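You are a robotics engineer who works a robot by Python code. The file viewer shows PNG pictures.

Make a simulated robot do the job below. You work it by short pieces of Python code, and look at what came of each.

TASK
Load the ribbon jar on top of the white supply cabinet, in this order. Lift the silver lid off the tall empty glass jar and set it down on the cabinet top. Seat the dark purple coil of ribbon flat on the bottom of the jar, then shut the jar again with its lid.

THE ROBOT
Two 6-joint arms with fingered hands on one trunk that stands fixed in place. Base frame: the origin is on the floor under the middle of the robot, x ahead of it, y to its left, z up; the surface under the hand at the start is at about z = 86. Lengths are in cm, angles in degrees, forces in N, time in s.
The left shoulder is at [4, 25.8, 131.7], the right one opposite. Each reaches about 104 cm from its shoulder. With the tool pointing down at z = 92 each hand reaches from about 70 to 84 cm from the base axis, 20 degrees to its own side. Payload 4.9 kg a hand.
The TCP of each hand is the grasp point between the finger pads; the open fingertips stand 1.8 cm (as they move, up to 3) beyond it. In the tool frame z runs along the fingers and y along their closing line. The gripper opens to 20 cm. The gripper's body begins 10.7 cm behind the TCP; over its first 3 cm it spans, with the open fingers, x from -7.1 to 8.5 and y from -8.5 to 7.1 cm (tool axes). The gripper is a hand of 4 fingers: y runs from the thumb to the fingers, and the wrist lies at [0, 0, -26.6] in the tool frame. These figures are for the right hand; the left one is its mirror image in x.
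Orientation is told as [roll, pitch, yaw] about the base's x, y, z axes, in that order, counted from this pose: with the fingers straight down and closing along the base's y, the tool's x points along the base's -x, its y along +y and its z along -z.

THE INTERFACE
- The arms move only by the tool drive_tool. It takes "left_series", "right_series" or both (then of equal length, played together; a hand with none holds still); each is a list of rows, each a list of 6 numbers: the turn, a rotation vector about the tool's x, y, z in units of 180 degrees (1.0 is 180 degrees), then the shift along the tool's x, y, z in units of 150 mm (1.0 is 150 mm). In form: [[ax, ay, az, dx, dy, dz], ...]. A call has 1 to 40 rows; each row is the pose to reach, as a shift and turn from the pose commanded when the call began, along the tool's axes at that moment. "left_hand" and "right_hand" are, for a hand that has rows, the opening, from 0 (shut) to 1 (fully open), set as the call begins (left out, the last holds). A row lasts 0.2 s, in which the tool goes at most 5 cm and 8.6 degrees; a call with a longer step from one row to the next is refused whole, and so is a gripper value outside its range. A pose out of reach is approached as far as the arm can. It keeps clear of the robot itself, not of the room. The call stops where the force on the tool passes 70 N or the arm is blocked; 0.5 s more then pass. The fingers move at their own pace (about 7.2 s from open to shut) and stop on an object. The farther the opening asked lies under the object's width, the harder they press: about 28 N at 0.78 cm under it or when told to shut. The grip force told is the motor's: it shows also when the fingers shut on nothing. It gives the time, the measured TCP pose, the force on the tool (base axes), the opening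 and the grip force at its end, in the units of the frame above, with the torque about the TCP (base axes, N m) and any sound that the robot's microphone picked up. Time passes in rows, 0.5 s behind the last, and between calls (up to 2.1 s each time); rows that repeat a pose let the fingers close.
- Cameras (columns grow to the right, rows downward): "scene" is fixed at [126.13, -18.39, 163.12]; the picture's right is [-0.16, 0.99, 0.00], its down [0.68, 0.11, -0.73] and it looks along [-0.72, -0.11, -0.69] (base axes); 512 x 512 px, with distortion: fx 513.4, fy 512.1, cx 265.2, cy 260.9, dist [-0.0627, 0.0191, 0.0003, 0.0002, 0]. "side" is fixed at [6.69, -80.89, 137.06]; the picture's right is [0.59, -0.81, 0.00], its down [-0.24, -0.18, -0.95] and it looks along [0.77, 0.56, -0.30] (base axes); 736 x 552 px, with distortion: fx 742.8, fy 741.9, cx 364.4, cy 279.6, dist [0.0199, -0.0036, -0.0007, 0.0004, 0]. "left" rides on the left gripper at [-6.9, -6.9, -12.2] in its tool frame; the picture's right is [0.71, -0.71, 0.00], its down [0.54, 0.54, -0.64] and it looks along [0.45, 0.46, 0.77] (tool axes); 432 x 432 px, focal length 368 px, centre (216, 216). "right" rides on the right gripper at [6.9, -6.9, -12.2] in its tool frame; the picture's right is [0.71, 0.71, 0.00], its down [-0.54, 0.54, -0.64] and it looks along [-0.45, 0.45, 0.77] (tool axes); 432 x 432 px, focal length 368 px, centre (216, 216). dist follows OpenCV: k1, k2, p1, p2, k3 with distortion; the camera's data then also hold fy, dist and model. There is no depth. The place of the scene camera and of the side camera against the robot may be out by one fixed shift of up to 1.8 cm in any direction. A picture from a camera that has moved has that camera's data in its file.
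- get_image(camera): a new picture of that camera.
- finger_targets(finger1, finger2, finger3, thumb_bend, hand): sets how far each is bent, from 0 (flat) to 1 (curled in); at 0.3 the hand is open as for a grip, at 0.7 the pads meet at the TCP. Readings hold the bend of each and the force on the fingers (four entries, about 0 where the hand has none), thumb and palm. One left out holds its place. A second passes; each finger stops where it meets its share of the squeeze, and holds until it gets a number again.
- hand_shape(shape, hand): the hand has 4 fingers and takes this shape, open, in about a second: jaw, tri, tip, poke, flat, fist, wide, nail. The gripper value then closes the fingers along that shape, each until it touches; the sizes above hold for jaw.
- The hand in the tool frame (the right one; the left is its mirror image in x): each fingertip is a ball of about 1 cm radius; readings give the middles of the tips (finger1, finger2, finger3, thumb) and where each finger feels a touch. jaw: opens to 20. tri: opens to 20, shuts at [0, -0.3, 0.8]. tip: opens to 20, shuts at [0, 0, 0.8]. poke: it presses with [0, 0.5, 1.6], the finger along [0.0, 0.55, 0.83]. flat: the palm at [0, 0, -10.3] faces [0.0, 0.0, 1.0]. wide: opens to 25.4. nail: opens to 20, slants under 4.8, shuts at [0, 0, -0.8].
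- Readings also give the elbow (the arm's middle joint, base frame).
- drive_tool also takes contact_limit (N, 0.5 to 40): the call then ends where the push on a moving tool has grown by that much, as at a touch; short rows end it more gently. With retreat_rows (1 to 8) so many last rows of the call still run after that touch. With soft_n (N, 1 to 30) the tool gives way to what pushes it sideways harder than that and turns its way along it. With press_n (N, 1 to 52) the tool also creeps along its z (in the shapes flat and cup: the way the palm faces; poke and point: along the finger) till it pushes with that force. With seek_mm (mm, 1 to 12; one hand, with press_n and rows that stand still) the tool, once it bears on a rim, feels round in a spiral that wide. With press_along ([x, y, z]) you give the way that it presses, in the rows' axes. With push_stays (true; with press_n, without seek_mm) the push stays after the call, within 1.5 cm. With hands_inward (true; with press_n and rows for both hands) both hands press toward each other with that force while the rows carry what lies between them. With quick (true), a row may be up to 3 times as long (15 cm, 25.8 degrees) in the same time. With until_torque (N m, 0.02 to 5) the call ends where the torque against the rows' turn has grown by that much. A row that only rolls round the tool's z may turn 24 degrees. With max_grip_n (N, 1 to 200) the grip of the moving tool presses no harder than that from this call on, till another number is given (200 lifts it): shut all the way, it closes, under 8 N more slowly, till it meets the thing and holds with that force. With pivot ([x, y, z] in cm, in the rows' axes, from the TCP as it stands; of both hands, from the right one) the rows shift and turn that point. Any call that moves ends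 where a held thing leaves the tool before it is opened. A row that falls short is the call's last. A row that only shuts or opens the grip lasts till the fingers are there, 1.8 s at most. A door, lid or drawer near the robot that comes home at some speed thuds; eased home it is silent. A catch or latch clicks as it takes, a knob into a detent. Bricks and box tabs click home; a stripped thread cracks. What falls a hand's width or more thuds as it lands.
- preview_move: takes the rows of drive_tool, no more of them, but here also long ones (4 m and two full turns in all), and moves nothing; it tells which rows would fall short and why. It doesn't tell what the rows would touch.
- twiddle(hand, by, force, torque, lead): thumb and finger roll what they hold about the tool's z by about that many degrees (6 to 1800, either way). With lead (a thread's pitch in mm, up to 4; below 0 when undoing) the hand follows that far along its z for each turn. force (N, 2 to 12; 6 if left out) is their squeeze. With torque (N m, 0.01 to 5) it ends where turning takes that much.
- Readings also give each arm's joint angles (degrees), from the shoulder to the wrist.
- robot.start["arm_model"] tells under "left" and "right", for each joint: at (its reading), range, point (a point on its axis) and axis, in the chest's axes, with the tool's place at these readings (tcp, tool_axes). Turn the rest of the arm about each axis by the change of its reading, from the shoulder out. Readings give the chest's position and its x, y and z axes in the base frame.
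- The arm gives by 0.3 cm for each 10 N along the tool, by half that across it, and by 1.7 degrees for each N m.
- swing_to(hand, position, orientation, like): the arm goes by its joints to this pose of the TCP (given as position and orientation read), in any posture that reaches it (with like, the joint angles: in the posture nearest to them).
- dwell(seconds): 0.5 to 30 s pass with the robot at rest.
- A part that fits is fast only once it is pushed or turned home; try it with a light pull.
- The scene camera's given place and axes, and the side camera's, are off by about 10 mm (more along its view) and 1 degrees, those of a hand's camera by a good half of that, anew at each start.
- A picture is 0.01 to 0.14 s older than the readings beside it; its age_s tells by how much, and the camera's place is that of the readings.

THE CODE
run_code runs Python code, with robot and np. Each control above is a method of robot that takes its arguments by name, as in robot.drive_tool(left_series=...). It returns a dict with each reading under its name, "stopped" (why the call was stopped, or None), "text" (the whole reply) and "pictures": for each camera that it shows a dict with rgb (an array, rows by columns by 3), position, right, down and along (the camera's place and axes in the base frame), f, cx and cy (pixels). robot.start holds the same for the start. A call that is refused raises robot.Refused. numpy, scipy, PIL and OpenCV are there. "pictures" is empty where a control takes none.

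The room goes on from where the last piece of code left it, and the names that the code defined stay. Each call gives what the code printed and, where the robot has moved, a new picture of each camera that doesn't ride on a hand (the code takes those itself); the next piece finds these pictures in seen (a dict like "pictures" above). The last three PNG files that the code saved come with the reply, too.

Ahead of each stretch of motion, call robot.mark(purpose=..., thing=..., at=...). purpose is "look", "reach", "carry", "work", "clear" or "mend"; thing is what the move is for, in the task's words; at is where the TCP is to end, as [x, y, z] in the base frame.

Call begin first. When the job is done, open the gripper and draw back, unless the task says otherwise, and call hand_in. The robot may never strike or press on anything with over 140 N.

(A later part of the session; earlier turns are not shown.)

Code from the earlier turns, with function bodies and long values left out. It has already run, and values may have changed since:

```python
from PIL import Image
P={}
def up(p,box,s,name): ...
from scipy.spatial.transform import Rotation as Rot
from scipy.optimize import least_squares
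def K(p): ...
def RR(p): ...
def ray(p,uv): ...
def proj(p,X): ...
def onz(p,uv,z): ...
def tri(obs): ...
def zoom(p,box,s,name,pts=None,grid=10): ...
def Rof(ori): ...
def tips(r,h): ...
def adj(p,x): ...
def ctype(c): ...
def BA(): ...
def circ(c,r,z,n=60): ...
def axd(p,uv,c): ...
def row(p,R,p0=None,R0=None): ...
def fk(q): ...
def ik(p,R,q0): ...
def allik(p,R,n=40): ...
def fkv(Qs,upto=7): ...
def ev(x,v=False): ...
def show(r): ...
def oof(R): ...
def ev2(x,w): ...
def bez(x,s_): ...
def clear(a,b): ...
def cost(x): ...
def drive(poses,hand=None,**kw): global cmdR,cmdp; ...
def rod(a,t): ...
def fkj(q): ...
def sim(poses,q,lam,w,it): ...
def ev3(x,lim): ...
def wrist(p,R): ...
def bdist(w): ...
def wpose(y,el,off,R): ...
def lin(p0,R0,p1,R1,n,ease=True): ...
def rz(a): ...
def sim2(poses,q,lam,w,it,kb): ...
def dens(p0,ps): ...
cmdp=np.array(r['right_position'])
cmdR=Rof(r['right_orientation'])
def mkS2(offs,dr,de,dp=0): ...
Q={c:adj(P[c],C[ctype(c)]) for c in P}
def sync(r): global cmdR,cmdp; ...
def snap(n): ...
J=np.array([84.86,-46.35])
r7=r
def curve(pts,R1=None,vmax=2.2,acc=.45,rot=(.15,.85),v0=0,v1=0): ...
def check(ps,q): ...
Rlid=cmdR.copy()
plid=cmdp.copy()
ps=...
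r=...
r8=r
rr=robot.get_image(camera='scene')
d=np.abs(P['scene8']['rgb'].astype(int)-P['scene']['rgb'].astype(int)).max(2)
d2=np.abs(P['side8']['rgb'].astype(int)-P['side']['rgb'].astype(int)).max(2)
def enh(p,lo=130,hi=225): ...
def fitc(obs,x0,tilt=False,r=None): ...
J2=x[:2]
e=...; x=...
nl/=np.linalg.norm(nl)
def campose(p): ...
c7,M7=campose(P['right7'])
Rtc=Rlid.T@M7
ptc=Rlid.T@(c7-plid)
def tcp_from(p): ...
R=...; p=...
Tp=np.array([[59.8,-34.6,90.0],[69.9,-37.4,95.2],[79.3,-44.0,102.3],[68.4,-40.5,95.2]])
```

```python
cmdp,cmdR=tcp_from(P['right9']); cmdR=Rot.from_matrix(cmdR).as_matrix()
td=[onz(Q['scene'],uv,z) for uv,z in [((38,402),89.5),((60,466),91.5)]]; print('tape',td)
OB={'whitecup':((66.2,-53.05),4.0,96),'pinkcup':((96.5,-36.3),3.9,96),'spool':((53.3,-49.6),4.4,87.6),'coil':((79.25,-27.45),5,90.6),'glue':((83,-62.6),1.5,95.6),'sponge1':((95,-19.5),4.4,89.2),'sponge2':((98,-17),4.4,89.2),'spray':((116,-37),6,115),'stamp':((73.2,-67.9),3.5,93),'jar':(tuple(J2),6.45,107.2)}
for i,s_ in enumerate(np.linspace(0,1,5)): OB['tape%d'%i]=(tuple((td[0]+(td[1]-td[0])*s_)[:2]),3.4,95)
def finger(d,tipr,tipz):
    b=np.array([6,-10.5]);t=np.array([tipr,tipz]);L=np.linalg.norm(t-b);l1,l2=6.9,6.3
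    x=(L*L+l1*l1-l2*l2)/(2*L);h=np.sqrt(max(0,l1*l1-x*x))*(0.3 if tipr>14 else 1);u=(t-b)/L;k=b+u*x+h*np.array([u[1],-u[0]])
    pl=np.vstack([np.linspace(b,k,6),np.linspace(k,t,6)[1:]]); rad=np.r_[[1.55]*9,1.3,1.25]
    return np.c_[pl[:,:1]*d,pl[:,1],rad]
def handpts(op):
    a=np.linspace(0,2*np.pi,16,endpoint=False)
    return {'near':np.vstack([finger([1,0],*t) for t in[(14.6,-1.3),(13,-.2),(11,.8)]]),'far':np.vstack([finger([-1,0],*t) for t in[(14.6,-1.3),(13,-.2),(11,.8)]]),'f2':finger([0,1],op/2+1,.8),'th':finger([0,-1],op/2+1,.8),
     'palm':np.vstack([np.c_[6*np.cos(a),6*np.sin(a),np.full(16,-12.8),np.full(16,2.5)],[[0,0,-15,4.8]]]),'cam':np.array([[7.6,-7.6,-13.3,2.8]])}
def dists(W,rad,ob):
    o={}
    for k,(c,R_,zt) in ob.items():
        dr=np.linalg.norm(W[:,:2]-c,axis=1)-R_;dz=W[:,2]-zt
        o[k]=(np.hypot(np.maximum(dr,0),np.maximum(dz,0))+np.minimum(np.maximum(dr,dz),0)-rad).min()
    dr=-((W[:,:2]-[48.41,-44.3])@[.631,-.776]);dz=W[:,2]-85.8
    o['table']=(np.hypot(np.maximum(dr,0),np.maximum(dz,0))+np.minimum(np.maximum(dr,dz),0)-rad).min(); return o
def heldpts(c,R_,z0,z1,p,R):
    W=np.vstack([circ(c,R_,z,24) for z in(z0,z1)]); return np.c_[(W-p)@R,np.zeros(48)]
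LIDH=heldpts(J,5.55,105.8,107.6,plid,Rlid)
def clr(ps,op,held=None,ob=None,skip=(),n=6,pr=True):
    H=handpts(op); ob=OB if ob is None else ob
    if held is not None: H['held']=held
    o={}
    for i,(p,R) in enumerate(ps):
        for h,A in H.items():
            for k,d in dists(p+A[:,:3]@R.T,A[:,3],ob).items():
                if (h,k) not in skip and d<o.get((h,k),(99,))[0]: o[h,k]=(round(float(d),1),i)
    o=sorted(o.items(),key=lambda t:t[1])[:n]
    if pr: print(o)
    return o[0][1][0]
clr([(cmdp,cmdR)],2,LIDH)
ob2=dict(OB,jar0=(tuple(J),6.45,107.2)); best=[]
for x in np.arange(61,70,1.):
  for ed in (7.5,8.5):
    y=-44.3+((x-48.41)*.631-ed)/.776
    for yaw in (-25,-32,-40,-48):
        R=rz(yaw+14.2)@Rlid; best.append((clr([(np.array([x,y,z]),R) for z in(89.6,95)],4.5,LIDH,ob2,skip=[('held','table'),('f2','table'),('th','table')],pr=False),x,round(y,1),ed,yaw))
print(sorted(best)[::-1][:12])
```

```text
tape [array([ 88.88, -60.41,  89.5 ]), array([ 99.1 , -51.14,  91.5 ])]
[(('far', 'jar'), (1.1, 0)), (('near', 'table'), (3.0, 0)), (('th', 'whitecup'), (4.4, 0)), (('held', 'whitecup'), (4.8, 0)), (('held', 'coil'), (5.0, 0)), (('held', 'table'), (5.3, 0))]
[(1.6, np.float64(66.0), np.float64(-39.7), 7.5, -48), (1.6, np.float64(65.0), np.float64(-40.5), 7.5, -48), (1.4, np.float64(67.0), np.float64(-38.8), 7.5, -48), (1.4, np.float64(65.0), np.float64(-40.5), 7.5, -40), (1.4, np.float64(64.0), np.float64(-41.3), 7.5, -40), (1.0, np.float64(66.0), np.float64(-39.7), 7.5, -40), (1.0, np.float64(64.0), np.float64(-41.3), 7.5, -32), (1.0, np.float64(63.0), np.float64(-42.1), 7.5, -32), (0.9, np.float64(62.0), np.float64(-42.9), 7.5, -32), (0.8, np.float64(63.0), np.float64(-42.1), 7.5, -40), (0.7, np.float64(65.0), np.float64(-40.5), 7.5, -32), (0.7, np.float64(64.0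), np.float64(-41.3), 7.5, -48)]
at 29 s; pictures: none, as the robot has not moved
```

```python
SK=[('held','table'),('f2','table'),('th','table')]
obR=dict(OB,jar=(tuple(J),6.45,107.2)); obR.pop('coil')
for xy in [(66.5,-39.4),(67.5,-38.6),(68.5,-37.8)]:
  for yaw in (-20,-28,-36,-48,-56):
    R=rz(yaw+14.2)@Rlid; ps=[(np.array([*xy,z]),R) for z in(89.6,92,95)]
    print(xy,yaw,'now ',end='');clr(ps,4.5,LIDH,OB,SK,4)
    print('            back',end='');clr(ps,4.5,LIDH,obR,SK,4)
```

```text
(66.5, -39.4) -20 now [(('near', 'table'), (0.0, 0)), (('far', 'jar'), (1.6, 0)), (('th', 'whitecup'), (2.1, 1)), (('held', 'whitecup'), (4.1, 0))]
            back[(('far', 'jar'), (-1.7, 2)), (('near', 'table'), (0.0, 0)), (('th', 'whitecup'), (2.1, 1)), (('held', 'whitecup'), (4.1, 0))]
(66.5, -39.4) -28 now [(('near', 'table'), (0.7, 0)), (('far', 'jar'), (1.0, 2)), (('th', 'whitecup'), (3.0, 0)), (('held', 'whitecup'), (4.1, 2))]
            back[(('far', 'jar'), (-1.4, 0)), (('near', 'table'), (0.7, 0)), (('th', 'whitecup'), (3.0, 0)), (('held', 'whitecup'), (4.1, 2))]
(66.5, -39.4) -36 now [(('far', 'jar'), (0.9, 0)), (('near', 'table'), (1.1, 0)), (('th', 'whitecup'), (4.0, 0)), (('held', 'whitecup'), (4.1, 2))]
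            back[(('far', 'jar'), (-0.3, 2)), (('near', 'table'), (1.1, 0)), (('th', 'whitecup'), (4.0, 0)), (('held', 'whitecup'), (4.1, 2))]
(66.5, -39.4) -48 now [(('near', 'table'), (1.5, 0)), (('far', 'jar'), (2.1, 0)), (('far', 'whitecup'), (3.8, 0)), (('f2', 'coil'), (4.0, 0))]
            back[(('near', 'table'), (1.5, 0)), (('far', 'jar'), (2.1, 2)), (('far', 'whitecup'), (3.8, 0)), (('held', 'whitecup'), (4.0, 2))]
(66.5, -39.4) -56 now [(('near', 'table'), (1.4, 0)), (('far', 'whitecup'), (2.3, 0)), (('far', 'jar'), (3.5, 2)), (('f2', 'coil'), (3.9, 0))]
            back[(('near', 'table'), (1.4, 0)), (('far', 'whitecup'), (2.3, 0)), (('far', 'jar'), (3.9, 2)), (('held', 'whitecup'), (4.0, 0))]
(67.5, -38.6) -20 now [(('near', 'table'), (-0.0, 0)), (('far', 'jar'), (1.7, 2)), (('th', 'whitecup'), (2.5, 1)), (('f2', 'coil'), (4.8, 0))]
            back[(('far', 'jar'), (-2.2, 2)), (('near', 'table'), (-0.0, 0)), (('th', 'whitecup'), (2.5, 1)), (('far', 'table'), (4.9, 0))]
(67.5, -38.6) -28 now [(('near', 'table'), (0.6, 0)), (('far', 'jar'), (0.8, 2)), (('th', 'whitecup'), (3.3, 0)), (('f2', 'coil'), (4.0, 0))]
            back[(('far', 'jar'), (-2.2, 2)), (('near', 'table'), (0.6, 0)), (('th', 'whitecup'), (3.3, 0)), (('far', 'table'), (4.9, 0))]
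(67.5, -38.6) -36 now [(('far', 'jar'), (0.5, 2)), (('near', 'table'), (1.1, 0)), (('f2', 'coil'), (3.4, 0)), (('th', 'whitecup'), (4.3, 1))]
            back[(('far', 'jar'), (-1.4, 0)), (('near', 'table'), (1.1, 0)), (('th', 'whitecup'), (4.3, 1)), (('far', 'table'), (4.9, 0))]
(67.5, -38.6) -48 now [(('far', 'jar'), (1.3, 0)), (('near', 'table'), (1.4, 0)), (('f2', 'coil'), (2.9, 0)), (('far', 'table'), (4.9, 0))]
            back[(('far', 'jar'), (0.9, 2)), (('near', 'table'), (1.4, 0)), (('far', 'table'), (4.9, 0)), (('held', 'whitecup'), (4.9, 2))]
(67.5, -38.6) -56 now [(('near', 'table'), (1.4, 0)), (('far', 'jar'), (2.6, 2)), (('f2', 'coil'), (2.9, 0)), (('far', 'whitecup'), (3.6, 0))]
            back[(('near', 'table'), (1.4, 0)), (('far', 'jar'), (2.7, 2)), (('far', 'whitecup'), (3.6, 0)), (('far', 'table'), (4.9, 0))]
(68.5, -37.8) -20 now [(('near', 'table'), (-0.0, 0)), (('far', 'jar'), (1.9, 0)), (('th', 'whitecup'), (3.1, 1)), (('f2', 'coil'), (3.7, 0))]
            back[(('far', 'jar'), (-2.4, 2)), (('near', 'table'), (-0.0, 0)), (('th', 'whitecup'), (3.1, 1)), (('far', 'table'), (4.9, 0))]
(68.5, -37.8) -28 now [(('near', 'table'), (0.6, 0)), (('far', 'jar'), (0.8, 2)), (('f2', 'coil'), (3.0, 0)), (('th', 'whitecup'), (3.8, 1))]
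            back[(('far', 'jar'), (-2.9, 0)), (('near', 'table'), (0.6, 0)), (('th', 'whitecup'), (3.8, 1)), (('far', 'table'), (4.9, 0))]
(68.5, -37.8) -36 now [(('far', 'jar'), (0.2, 2)), (('near', 'table'), (1.1, 0)), (('f2', 'coil'), (2.4, 0)), (('held', 'coil'), (4.3, 0))]
            back[(('far', 'jar'), (-2.4, 0)), (('near', 'table'), (1.1, 0)), (('th', 'whitecup'), (4.7, 1)), (('far', 'table'), (4.9, 0))]
(68.5, -37.8) -48 now [(('far', 'jar'), (0.7, 2)), (('near', 'table'), (1.4, 0)), (('f2', 'coil'), (2.0, 0)), (('held', 'coil'), (4.3, 0))]
            back[(('far', 'jar'), (-0.3, 2)), (('near', 'table'), (1.4, 0)), (('far', 'table'), (4.9, 0)), (('held', 'whitecup'), (5.8, 0))]
(68.5, -37.8) -56 now [(('near', 'table'), (1.4, 0)), (('far', 'jar'), (1.7, 0)), (('f2', 'coil'), (1.9, 0)), (('held', 'coil'), (4.4, 2))]
            back[(('near', 'table'), (1.4, 0)), (('far', 'jar'), (1.5, 2)), (('far', 'whitecup'), (4.9, 0)), (('far', 'table'), (4.9, 0))]
at 29 s; pictures: none, as the robot has not moved
```

```python
LS=np.array([66.2,-39.3]); Rrest=rz(-53+14.2)@Rlid
ps=curve([[66.5,-38.4,96],[*LS,95],[*LS,91.5]],Rrest,vmax=.6,acc=.25,rot=(0,.95))
c=clr(ps,2,LIDH)
if check(ps,r8['right_joint angles']) and c>.8:
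    robot.mark(purpose='carry',thing='silver lid',at=[float(LS[0]),float(LS[1]),89.5])
    r=drive(ps,contact_limit=8); sync(r)
    if not r['stopped'] and np.linalg.norm(cmdp-ps[-1][0])<.8:
        r=drive(curve([[*LS,89.3]],Rrest,vmax=.25,acc=.2,rot=(0,.5)),contact_limit=3); sync(r)
    snap(10); zoom(P['side10'],(280,350,620,552),3,'a.png',grid=0); zoom(P['scene10'],(100,250,260,400),6,'b.png',grid=0); zoom(P['right10'],(0,0,432,432),2,'c.png',grid=0)
```

```text
[(('far', 'jar'), (1.2, 0)), (('held', 'table'), (1.9, 13)), (('near', 'table'), (2.3, 13)), (('far', 'whitecup'), (2.8, 13)), (('f2', 'table'), (3.7, 13)), (('th', 'table'), (3.7, 13))]
14 qmin [  25.   10.    0.   88.   44. -138.  -25.    0.] qmax [  30.   13.    0.  100.   49. -121.   10.    0.] every row is in reach
{'stopped': None, 't': 32.5, 'position': [65.99, -39.19, 91.46], 'orientation': [-0.3, -15.8, -52.8], 'force': [0.3, -0.6, -0.4], 'torque': [0.05, 0.0, 0.0], 'opening': 1.68, 'grasp_force': 14.1, 'shape': 'tip', 'bend': [0.26, 0.67, 0.25, 0.67], 'finger forces': [0.0, 14.2, 0.0, 0.0, 13.7, 0.0], 'fingertips': [[11.51, -0.07, 0.66], [-0.01, 1.91, 0.78], [-11.69, -0.08, 0.61], [0.01, -1.55, 0.83]], 'touch': [None, [0.08, 1.18, 0.84], None, [0.21, -1.02, 0.74]], 'joint angles': [29.8, 10.5, 0.0, 87.8, 49.1, -137.5, 9.3], 'elbow': [25.18, -32.64, 101.62]}
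["right joints allow a turn about the tool's z of: [160.0, -180.0]", 'stops so far: 1, the hardest at 84 N']
{'stopped': "stopped in row 9 (right hand): the force on the tool changed by as much as was asked; the commanded pose now lies on the row's line, as far along as the tool got", 't': 34.9, 'position': [66.14, -39.34, 89.85], 'orientation': [0.0, -16.0, -53.2], 'force': [0.4, 0.3, 0.0], 'torque': [0.0, 0.01, -0.02], 'opening': 1.68, 'grasp_force': 15.3, 'shape': 'tip', 'bend': [0.26, 0.67, 0.25, 0.67], 'finger forces': [0.0, 14.6, 0.1, 0.0, 14.1, 0.0], 'fingertips': [[11.51, -0.07, 0.66], [-0.01, 1.91, 0.78], [-11.69, -0.08, 0.61], [0.01, -1.55, 0.83]], 'touch': [None, [0.07, 1.14, 0.84], None, [0.24, -0.99, 0.63]], 'joint angles': [28.7, 10.3, 0.0, 86.9, 46.1, -133.3, 7.3], 'elbow': [24.28, -32.28, 101.17]}
["right joints allow a turn about the tool's z of: [160.0, -180.0]", 'stops so far: 1, the hardest at 84 N', "stopped in row 9 (right hand): the force on the tool changed by as much as was asked; the commanded pose now lies on the row's line, as far along as the tool got"]
at 35 s; pictures: scene, side, a.png, b.png, c.png
```

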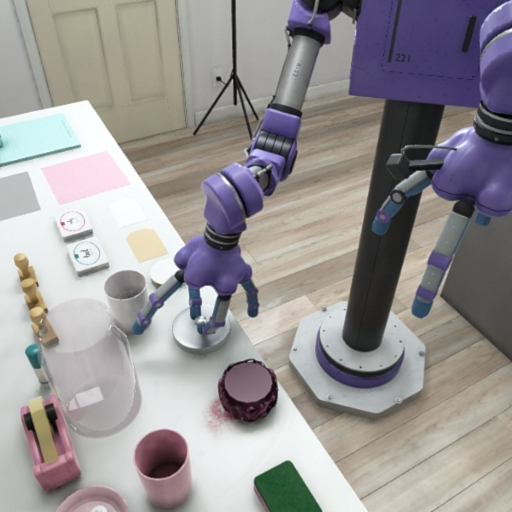

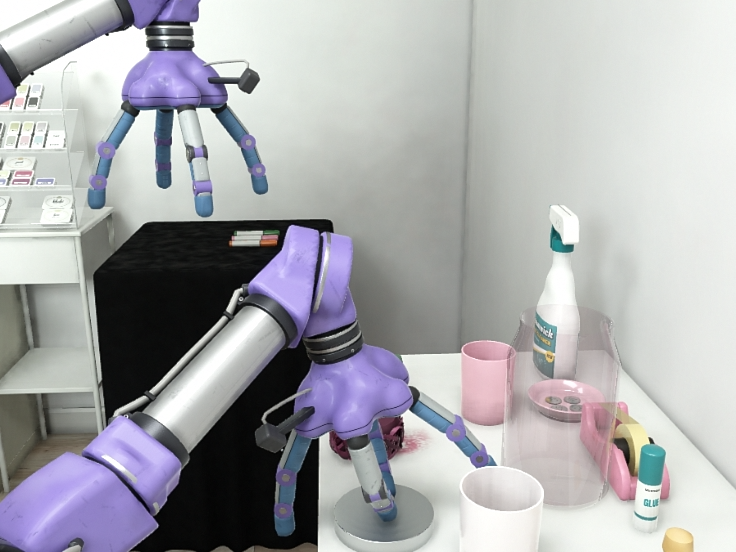

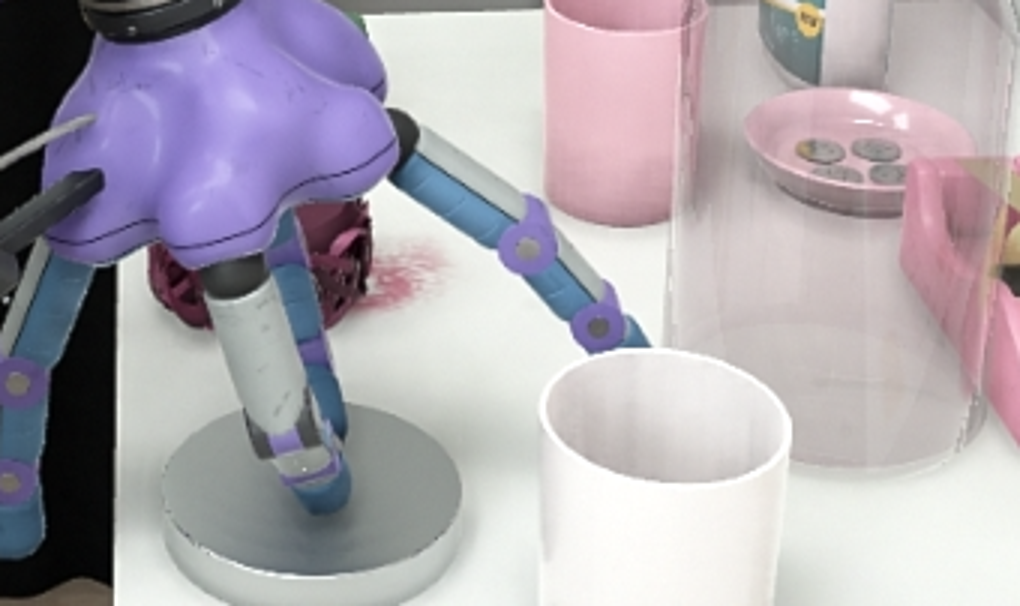

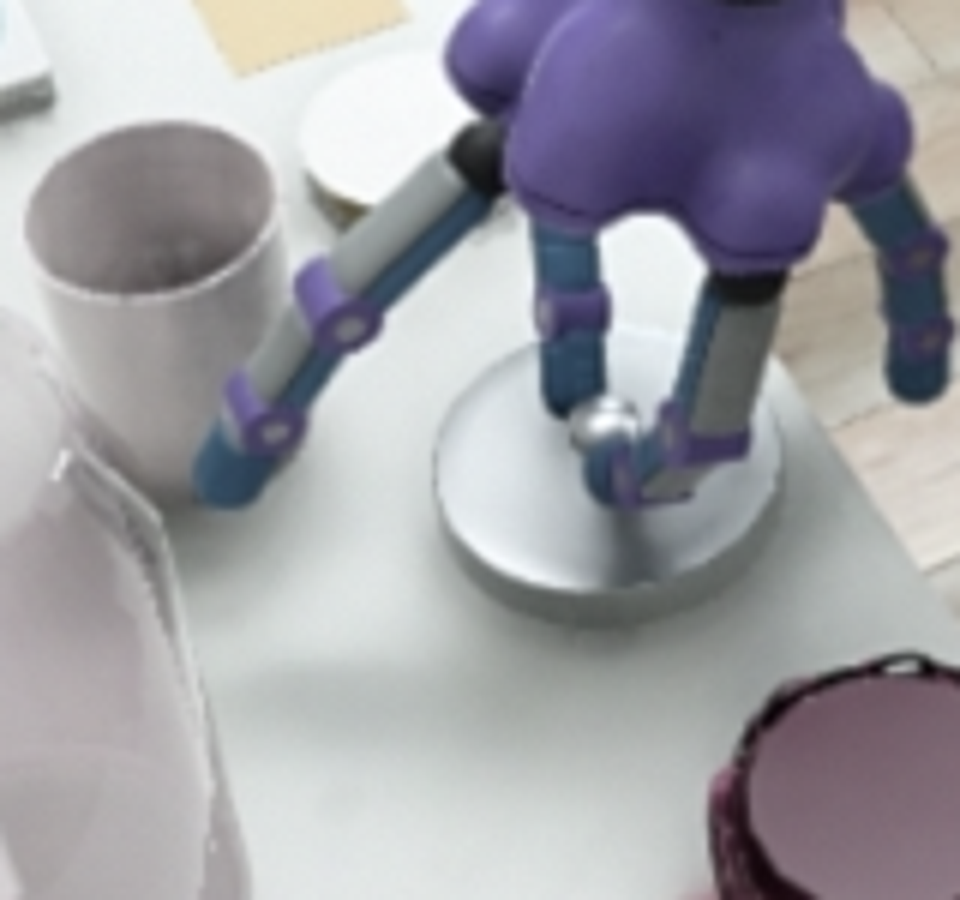

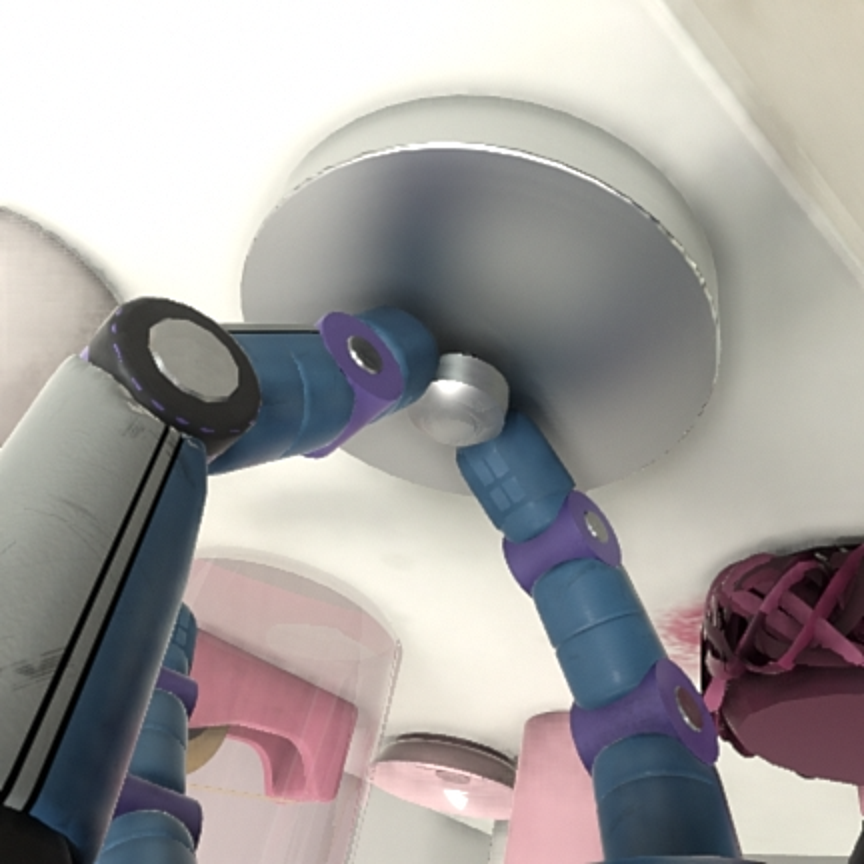

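```python
r10=r; prest=cmdp.copy(); Rrest_m=cmdR.copy()
LC=(prest+Rrest_m@(Rlid.T@(np.r_[J,107.5]-plid)))[:2]; OB['lid']=(tuple(LC),5.6,87.7); OB['knob']=(tuple(LC),1.1,89.5)
Rc=Rof([0,-20.5,-45]); CC=np.array([79.25,-27.45]); pc=np.r_[CC,89.2]-.8*Rc[:,2]
print(ik(np.r_[J2,113]-.8*Rof([0,-20.5,-17])[:,2],Rof([0,-20.5,-17]),r7['right_joint angles']))
ps=curve([prest+[0,0,3],prest+[0,1,6.5],[72,-29,96],pc+[0,0,4.8]],Rc,vmax=2,acc=.35)
c=clr(ps[2:],12.4); clr([(pc,Rc)],12.4); clr([(pc,Rc)],9.5)
if check(ps,r10['right_joint angles']) and c>1.2:
    robot.mark(purpose='clear',thing='silver lid',at=[float(v) for v in prest+[0,0,5]])
    r=drive([(cmdp,cmdR)]*2,hand=.25)
    robot.mark(purpose='reach',thing='dark purple coil of ribbon',at=[float(v) for v in pc])
    r=drive(ps,hand=.62); r11=r
    snap(11); M=np.vstack([circ(CC,3.93,90.55),circ(LC,5.5,87.65)])
    zoom(P['side11'],(280,330,620,552),3,'a.png',proj(Q['side11'],np.vstack([M,tips(r,'right')])),grid=0); zoom(P['scene11'],(150,280,320,450),6,'b.png',proj(Q['scene11'],np.vstack([M,tips(r,'right')])),grid=0); zoom(P['right11'],(80,0,380,300),3,'c.png',proj(Q['right11'],M),grid=20)
```

```text
(array([  78.16,   18.07,    0.  ,   32.02,   39.09, -109.79,  -53.93]), np.float64(0.0))
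[(('f2', 'lid'), (2.1, 0)), (('th', 'lid'), (2.1, 0)), (('near', 'table'), (2.3, 0)), (('far', 'jar'), (2.5, 5)), (('f2', 'coil'), (2.5, 12)), (('far', 'whitecup'), (2.7, 0))]
[(('th', 'coil'), (0.9, 0)), (('f2', 'coil'), (1.0, 0)), (('f2', 'table'), (2.2, 0)), (('th', 'table'), (2.2, 0)), (('near', 'table'), (2.6, 0)), (('far', 'pinkcup'), (3.0, 0))]
[(('f2', 'coil'), (-0.5, 0)), (('th', 'coil'), (-0.5, 0)), (('f2', 'table'), (2.2, 0)), (('th', 'table'), (2.2, 0)), (('near', 'table'), (2.6, 0)), (('far', 'pinkcup'), (3.0, 0))]
18 qmin [  29.   -5.    0.   61.   21. -146.   -6.    0.] qmax [  48.   10.    0.   90.   54. -117.   15.    0.] every row is in reach
{'stopped': None, 't': 36.8, 'position': [66.14, -39.36, 89.87], 'orientation': [0.0, -16.0, -53.2], 'force': [-0.3, -0.2, 0.5], 'mean force': [-0.01, 0.04, 0.63], 'torque': [-0.01, 0.0, 0.0], 'opening': 4.88, 'grasp_force': 0.0, 'shape': 'tip', 'bend': [0.0, 0.6, 0.0, 0.6], 'finger forces': [0.0, 0.1, 0.0, 0.0, 0.3, 0.0], 'fingertips': [[13.97, 0.04, -0.9], [0.1, 3.39, 0.84], [-14.27, 0.07, -0.95], [0.05, -3.49, 0.77]], 'touch': [None, None, None, [0.54, -3.57, 1.9]], 'joint angles': [28.7, 10.4, 0.0, 86.9, 46.1, -133.3, 7.3], 'elbow': [24.28, -32.28, 101.17]}
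["right joints allow a turn about the tool's z of: [160.0, -180.0]", 'stops so far: 1, the hardest at 84 N']
{'stopped': None, 't': 40.9, 'position': [79.2, -27.18, 94.75], 'orientation': [-0.2, -20.7, -44.7], 'force': [-0.2, 0.9, -0.6], 'torque': [-0.04, -0.02, 0.0], 'opening': 12.38, 'grasp_force': 0.1, 'shape': 'tip', 'bend': [0.0, 0.45, 0.0, 0.45], 'finger forces': [0.1, 0.0, 0.0, 0.0, 0.0, 0.1], 'fingertips': [[14.58, -0.07, -1.3], [-0.03, 7.18, 0.8], [-14.25, 0.02, -1.12], [-0.11, -7.12, 0.77]], 'joint angles': [48.3, -5.0, 0.0, 61.0, 20.3, -116.7, -6.9], 'elbow': [33.87, -22.76, 109.39]}
["right joints allow a turn about the tool's z of: [180.0, -160.0]", 'stops so far: 1, the hardest at 84 N']
at 41 s; pictures: scene, side, a.png, b.png, c.png
```

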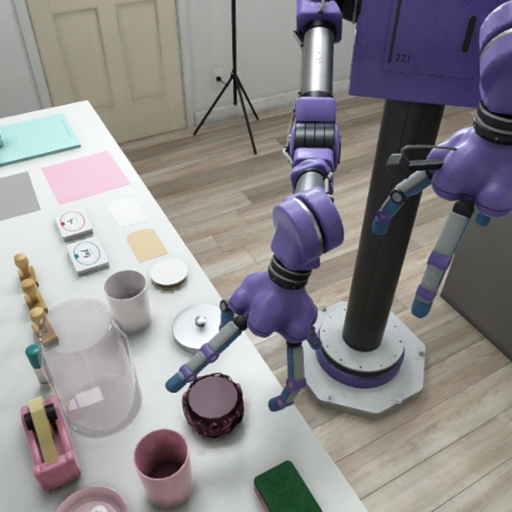

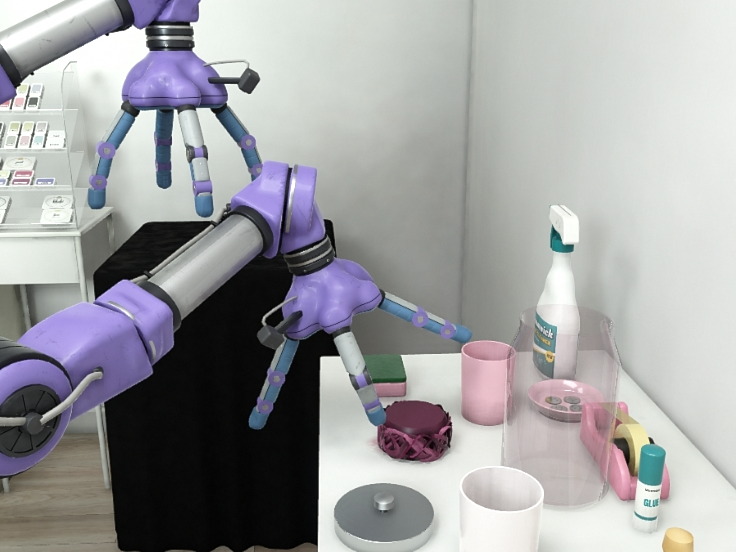

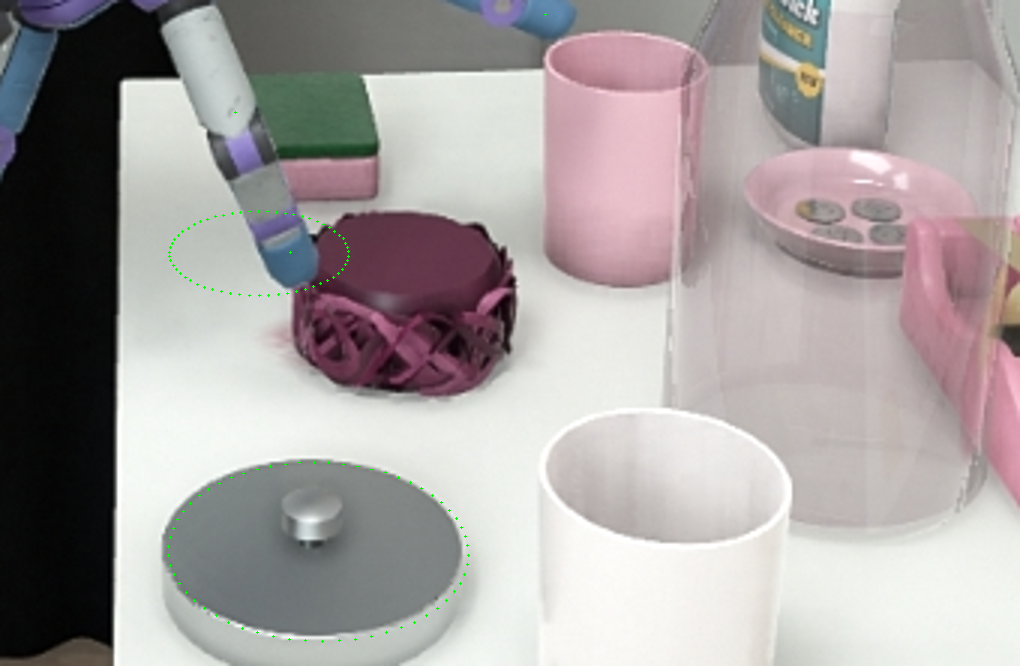

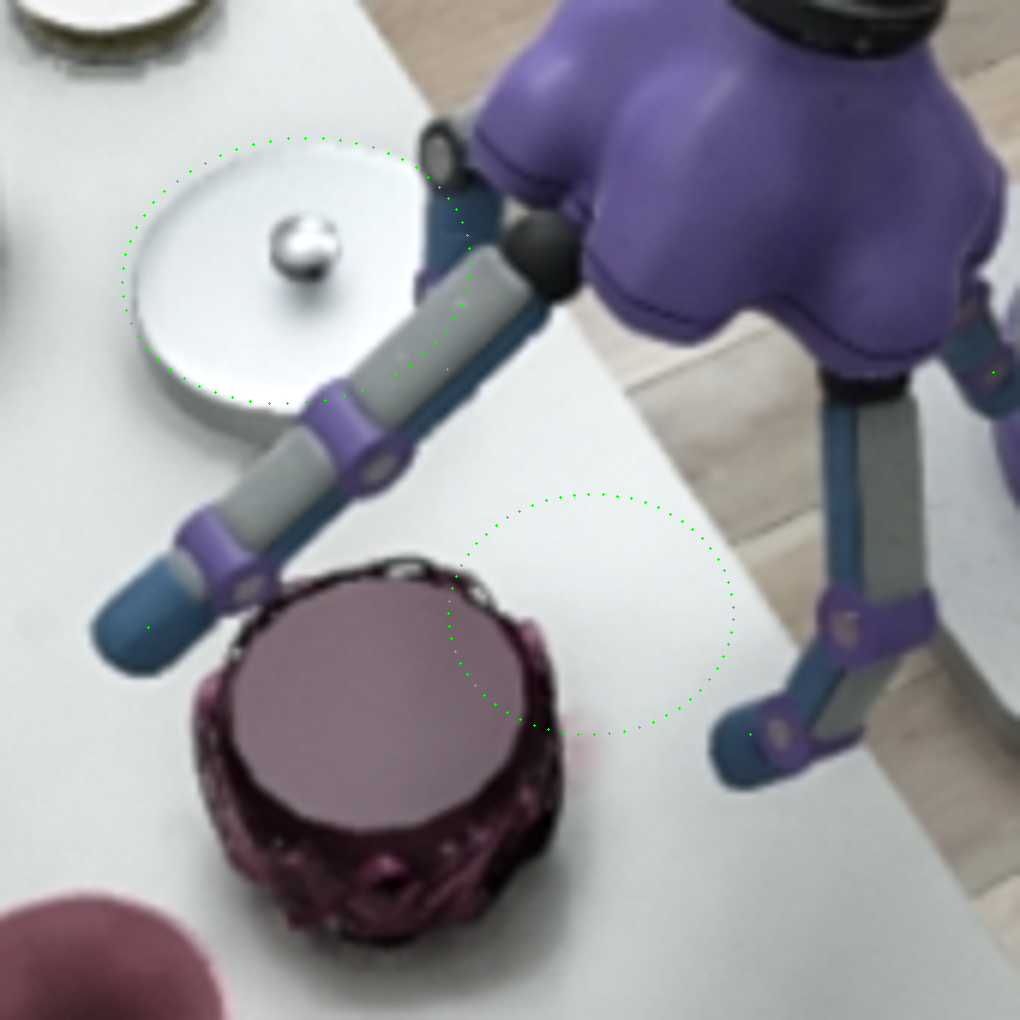

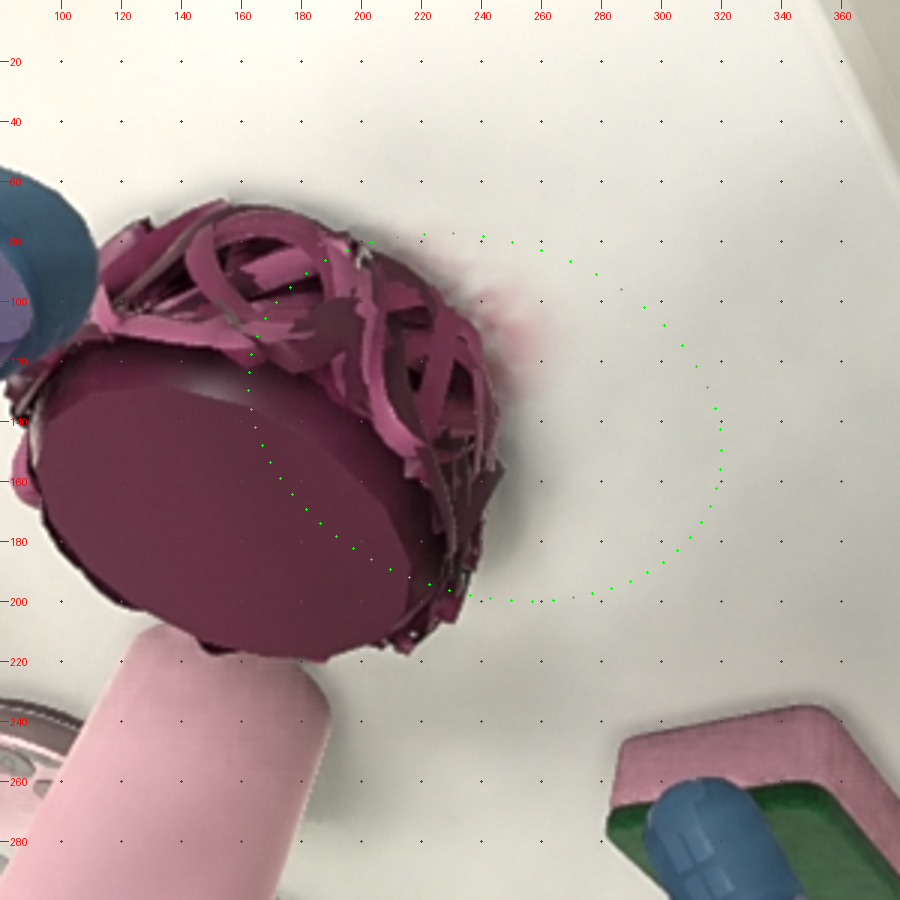

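```python
snap(12)
def zz(pts,x0,y0,s): return [(x0+u/s-.5,y0+v/s-.5) for u,v in pts]
obs={'right11':zz([(37,450),(50,412),(80,394),(130,386),(190,393),(250,411),(310,448),(360,492),(395,540),(410,590),(400,628),(370,652),(320,660),(250,655),(170,622),(100,570),(55,510)],80,0,3),
'scene11':zz([(231,705),(245,655),(290,605),(340,582),(400,575),(460,592),(505,635),(525,690),(510,755),(470,800),(420,824),(370,830),(310,817),(255,770)],150,280,6),
'side11':zz([(400,213),(450,217),(480,231),(495,252),(480,276),(450,289),(410,294),(370,290),(335,277)],280,330,3)}
x,e=fitc(obs,[83,-32.5,90.6,3.93]); print(x,e)
for c in obs: print(c,fitc({c:obs[c]},x,r=x[3])[0])
CC=x[:2]; ZC=x[2]; RT=x[3]; M=circ(CC,RT,ZC)
d=np.abs(P['scene12']['rgb'].astype(int)-P['scene10']['rgb'].astype(int)).max(2); d2=np.abs(P['scene12']['rgb'].astype(int)-P['scene11']['rgb'].astype(int)).max(2)
Image.fromarray(np.clip(np.hstack([d,d2])*4,0,255).astype('uint8')).save('a.png')
zoom(P['right12'],(40,20,300,280),4,'c.png',proj(Q['right12'],M),grid=20)
OB['coil']=(tuple(CC),5,90.7); sync(r11)
for yaw in (-10,-20,-30,-40,-45,-50,-55,5,15):
    R=Rof([0,-20.5,yaw]); print(yaw,end=' '); clr([(np.r_[CC,89.2]-.8*R[:,2],R)],12.4,skip=SK+[('f2','coil'),('th','coil')],n=4)
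```

```text
[ 83.04 -32.58  90.55   3.93] [-0.33  2.29  1.82  0.77 -0.17 -0.22 -1.8  -2.32 -1.82 -0.04  1.59  1.62 -0.14 -0.25 -1.74 -2.89 -3.33  0.1   0.05  0.09  0.06  0.28  0.32 -0.07
  0.22  0.48  0.65  0.56  0.31  0.01 -0.64 -0.71  0.36  0.43  0.47 -0.36 -0.37 -0.27 -0.19 -0.15]
right11 [ 83.08 -32.61  90.5    3.93]
scene11 [ 83.36 -32.43  91.08   3.93]
side11 [ 83.39 -32.41  90.37   3.93]
-10 [(('far', 'pinkcup'), (-2.6, 0)), (('near', 'table'), (-1.7, 0)), (('near', 'lid'), (2.7, 0)), (('th', 'jar'), (2.9, 0))]
-20 [(('far', 'pinkcup'), (-2.6, 0)), (('near', 'table'), (-1.7, 0)), (('near', 'coil'), (4.1, 0)), (('th', 'jar'), (4.5, 0))]
-30 [(('near', 'table'), (-1.7, 0)), (('far', 'pinkcup'), (-1.3, 0)), (('near', 'coil'), (4.1, 0)), (('f2', 'sponge1'), (4.5, 0))]
-40 [(('near', 'table'), (-1.7, 0)), (('far', 'pinkcup'), (0.7, 0)), (('f2', 'sponge1'), (4.0, 0)), (('near', 'coil'), (4.1, 0))]
-45 [(('near', 'table'), (-1.7, 0)), (('far', 'pinkcup'), (1.7, 0)), (('f2', 'sponge1'), (3.9, 0)), (('far', 'jar'), (4.0, 0))]
-50 [(('near', 'table'), (-1.7, 0)), (('far', 'pinkcup'), (2.6, 0)), (('far', 'jar'), (2.9, 0)), (('f2', 'sponge1'), (3.9, 0))]
-55 [(('near', 'table'), (-1.7, 0)), (('far', 'jar'), (1.8, 0)), (('far', 'pinkcup'), (3.5, 0)), (('f2', 'sponge1'), (3.9, 0))]
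5 [(('near', 'table'), (-1.7, 0)), (('near', 'lid'), (-0.8, 0)), (('far', 'pinkcup'), (-0.2, 0)), (('th', 'jar'), (1.2, 0))]
15 [(('near', 'lid'), (-2.6, 0)), (('near', 'table'), (-1.7, 0)), (('th', 'jar'), (0.6, 0)), (('near', 'knob'), (1.9, 0))]
at 41 s; pictures: a.png, c.png
```

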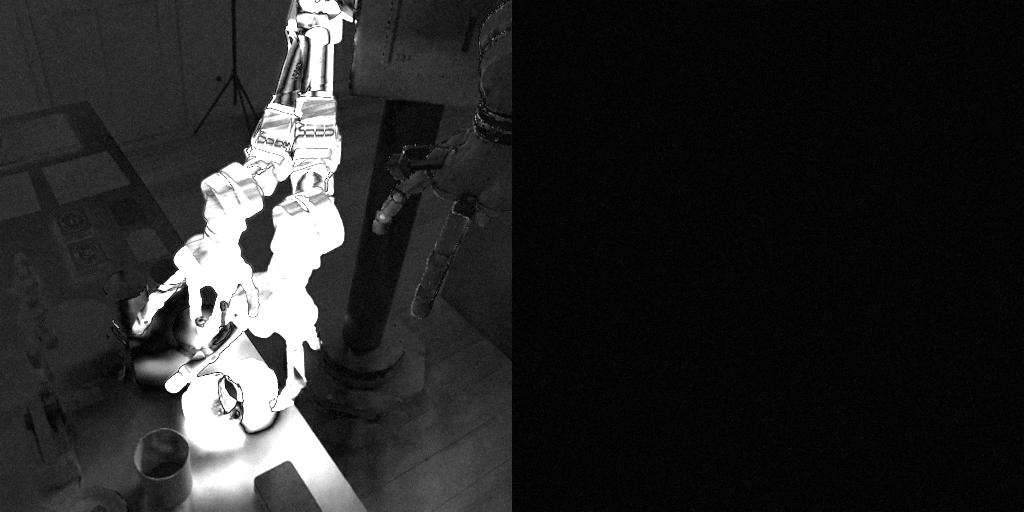

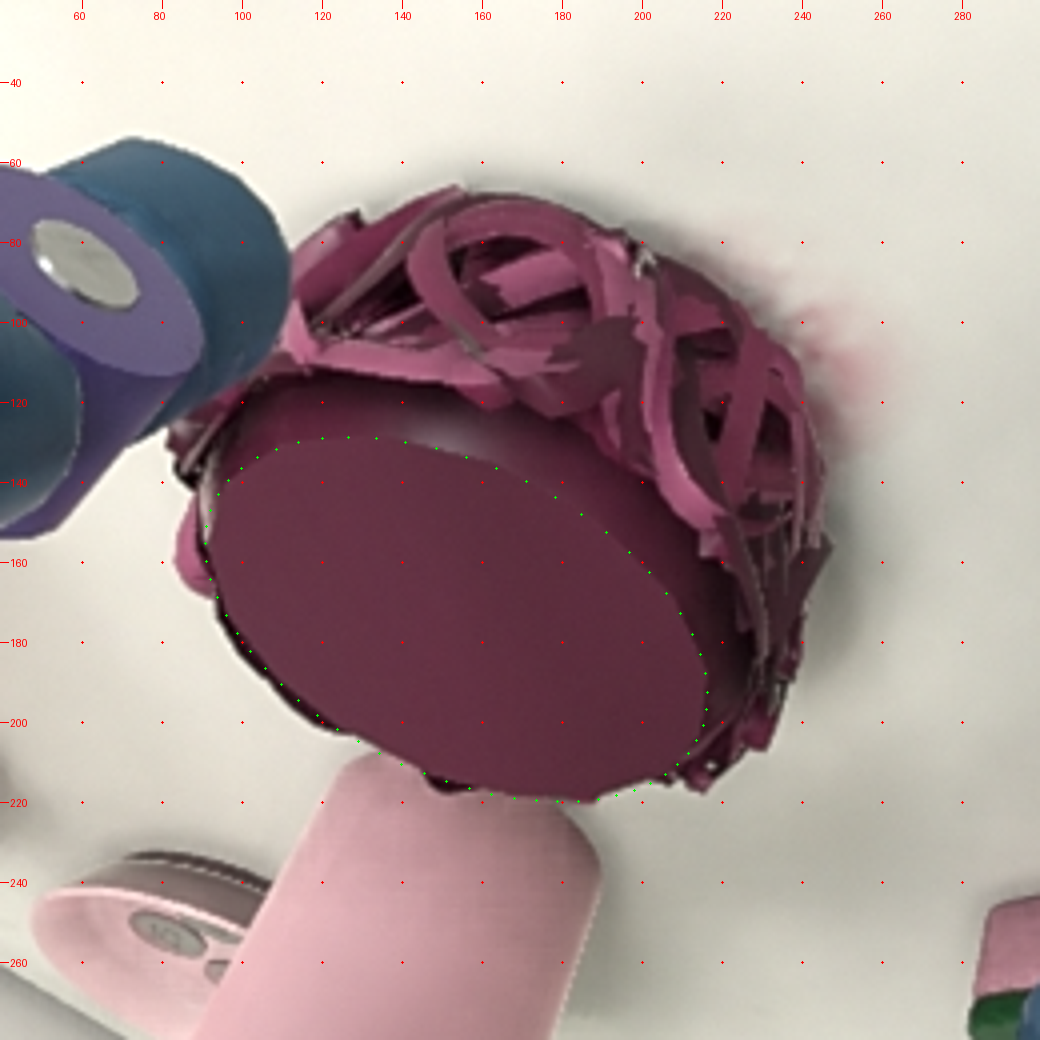

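```python
E=np.array([[48.41+.776*s,-44.3+.631*s,85.85] for s in np.arange(20,66,1.)])
zoom(P['right12'],(300,0,432,200),5,'a.png',proj(Q['right12'],E),grid=20)
zoom(P['scene'],(200,280,340,460),5,'b.png',proj(Q['scene'],E),grid=20)
for th in (17.5,18.5,19.5):
    R=Rof([0,-th,-17]); print(th,[ik(np.r_[J2,z]-.8*R[:,2],R,r7['right_joint angles']) for z in (112.5,108.5)])
    for yaw in (-48,-52):
        R=Rof([0,-th,yaw]); p=np.r_[CC,89.25]-.8*R[:,2]; A=finger([1,0],14.6,-1.3)
        print('  ',yaw,dists(p+A[:,:3]@R.T,A[:,3],{}),ik(p,R,r11['right_joint angles']),end=' '); clr([(p,R)],12.4,skip=SK+[('f2','coil'),('th','coil'),('near','table')],n=3)
```

```text
17.5 [(array([  86.78,   17.48,    0.  ,   15.91,   33.22, -103.  ,  -58.06]), np.float64(0.0)), (array([  80.97,   17.68,    0.  ,   20.89,   34.56, -102.24,  -58.06]), np.float64(0.0))]
   -48 {'table': np.float64(0.8303009925988127)} (array([  58.77,    0.52,    0.  ,   36.23,   18.18, -100.08,  -11.37]), np.float64(0.0)) [(('far', 'pinkcup'), (2.1, 0)), (('far', 'jar'), (3.3, 0)), (('f2', 'sponge1'), (3.9, 0))]
   -52 {'table': np.float64(0.8437931706013453)} (array([ 60.35,   0.22,   0.  ,  33.31,  16.96, -99.64,  -7.11]), np.float64(0.0)) [(('far', 'jar'), (2.4, 0)), (('far', 'pinkcup'), (2.9, 0)), (('f2', 'sponge1'), (4.0, 0))]
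18.5 [(array([  82.45,   17.72,    0.  ,   23.75,   36.28, -106.73,  -55.96]), np.float64(0.0)), (array([  77.83,   17.88,    0.  ,   26.49,   36.5 , -104.42,  -56.7 ]), np.float64(0.0))]
   -48 {'table': np.float64(0.673037058121607)} (array([  57.75,    0.25,    0.  ,   37.9 ,   17.27, -100.09,  -11.21]), np.float64(0.0)) [(('far', 'pinkcup'), (2.2, 0)), (('far', 'jar'), (3.3, 0)), (('f2', 'sponge1'), (3.9, 0))]
   -52 {'table': np.float64(0.6872269960621873)} (array([ 59.33,  -0.07,   0.  ,  35.  ,  16.05, -99.76,  -6.89]), np.float64(0.0)) [(('far', 'jar'), (2.4, 0)), (('far', 'pinkcup'), (2.9, 0)), (('f2', 'sponge1'), (3.9, 0))]
19.5 [(array([  79.75,   17.91,    0.  ,   28.56,   37.93, -108.45,  -54.83]), np.float64(0.0)), (array([  75.47,   18.07,    0.  ,   30.63,   37.78, -105.63,  -55.81]), np.float64(0.0))]
   -48 {'table': np.float64(0.5351955891204645)} (array([  56.78,   -0.02,    0.  ,   39.45,   16.32, -100.02,  -11.08]), np.float64(0.0)) [(('far', 'pinkcup'), (2.2, 0)), (('far', 'jar'), (3.3, 0)), (('f2', 'sponge1'), (3.9, 0))]
   -52 {'table': np.float64(0.5500038544412864)} (array([ 58.36,  -0.35,   0.  ,  36.55,  15.08, -99.78,  -6.71]), np.float64(0.0)) [(('far', 'jar'), (2.4, 0)), (('far', 'pinkcup'), (2.9, 0)), (('f2', 'sponge1'), (3.9, 0))]
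at 41 s; pictures: a.png, b.png
```

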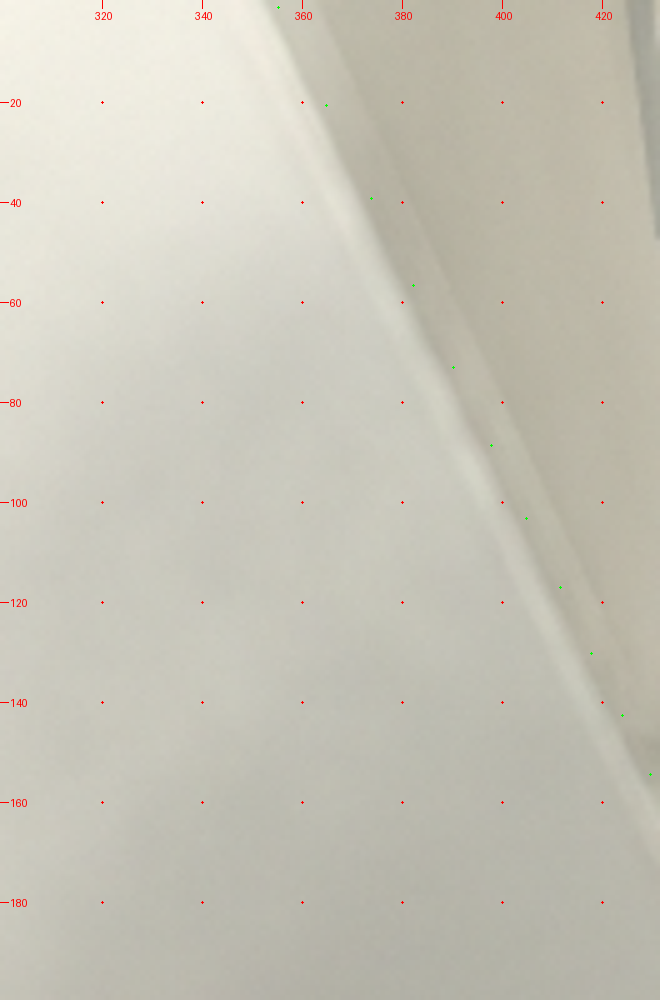

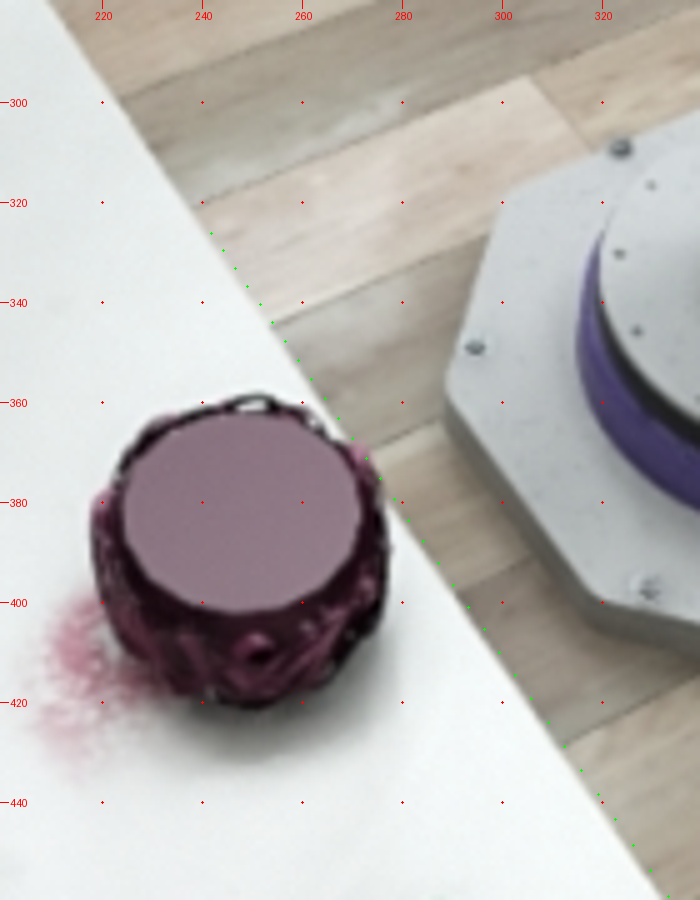

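```python
Rc=Rof([0,-18.5,-50]); pc=np.r_[CC,89.25]-.8*Rc[:,2]
ps=curve([pc+[0,0,4.8],pc+[0,0,1.5],pc],Rc,vmax=.6,acc=.25,rot=(0,.6))
clr(ps,12.4)
if check(ps,r11['right_joint angles']):
    robot.mark(purpose='reach',thing='dark purple coil of ribbon',at=[float(v) for v in pc])
    r=drive(ps,contact_limit=5); r13=r; print(pc)
    snap(13); M=circ(CC,RT,ZC)
    zoom(P['side13'],(290,340,500,490),5,'a.png',proj(Q['side13'],np.vstack([M,tips(r,'right')])),grid=0); zoom(P['scene13'],(150,300,320,470),6,'b.png',proj(Q['scene13'],np.vstack([M,tips(r,'right')])),grid=0); zoom(P['right13'],(40,30,380,340),3,'c.png',proj(Q['right13'],M),grid=20)
```

```text
[(('near', 'table'), (-1.3, 18)), (('f2', 'coil'), (0.9, 15)), (('th', 'coil'), (0.9, 16)), (('f2', 'table'), (2.2, 18)), (('th', 'table'), (2.2, 18)), (('far', 'pinkcup'), (2.5, 18))]
19 qmin [  49.   -5.    0.   37.   17. -116.   -9.    0.] qmax [  59.    0.    0.   60.   21. -100.   -6.    0.] every row is in reach
{'stopped': None, 't': 45.6, 'position': [82.79, -32.43, 89.87], 'orientation': [-0.1, -18.9, -50.1], 'force': [-0.5, -0.2, 0.6], 'torque': [0.0, -0.02, -0.03], 'opening': 12.38, 'grasp_force': 0.1, 'shape': 'tip', 'bend': [0.0, 0.45, 0.0, 0.45], 'finger forces': [0.0, 0.1, 0.0, 0.0, 0.0, 0.0], 'fingertips': [[14.58, -0.07, -1.3], [-0.03, 7.18, 0.8], [-14.25, 0.02, -1.12], [-0.11, -7.12, 0.77]], 'joint angles': [58.2, 0.1, 0.0, 37.0, 16.4, -100.0, -8.9], 'elbow': [37.5, -26.15, 114.55]}
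["right joints allow a turn about the tool's z of: [180.0, -160.0]", 'stops so far: 1, the hardest at 84 N']
[ 82.87 -32.38  90.01]
at 46 s; pictures: scene, side, a.png, b.png, c.png
```

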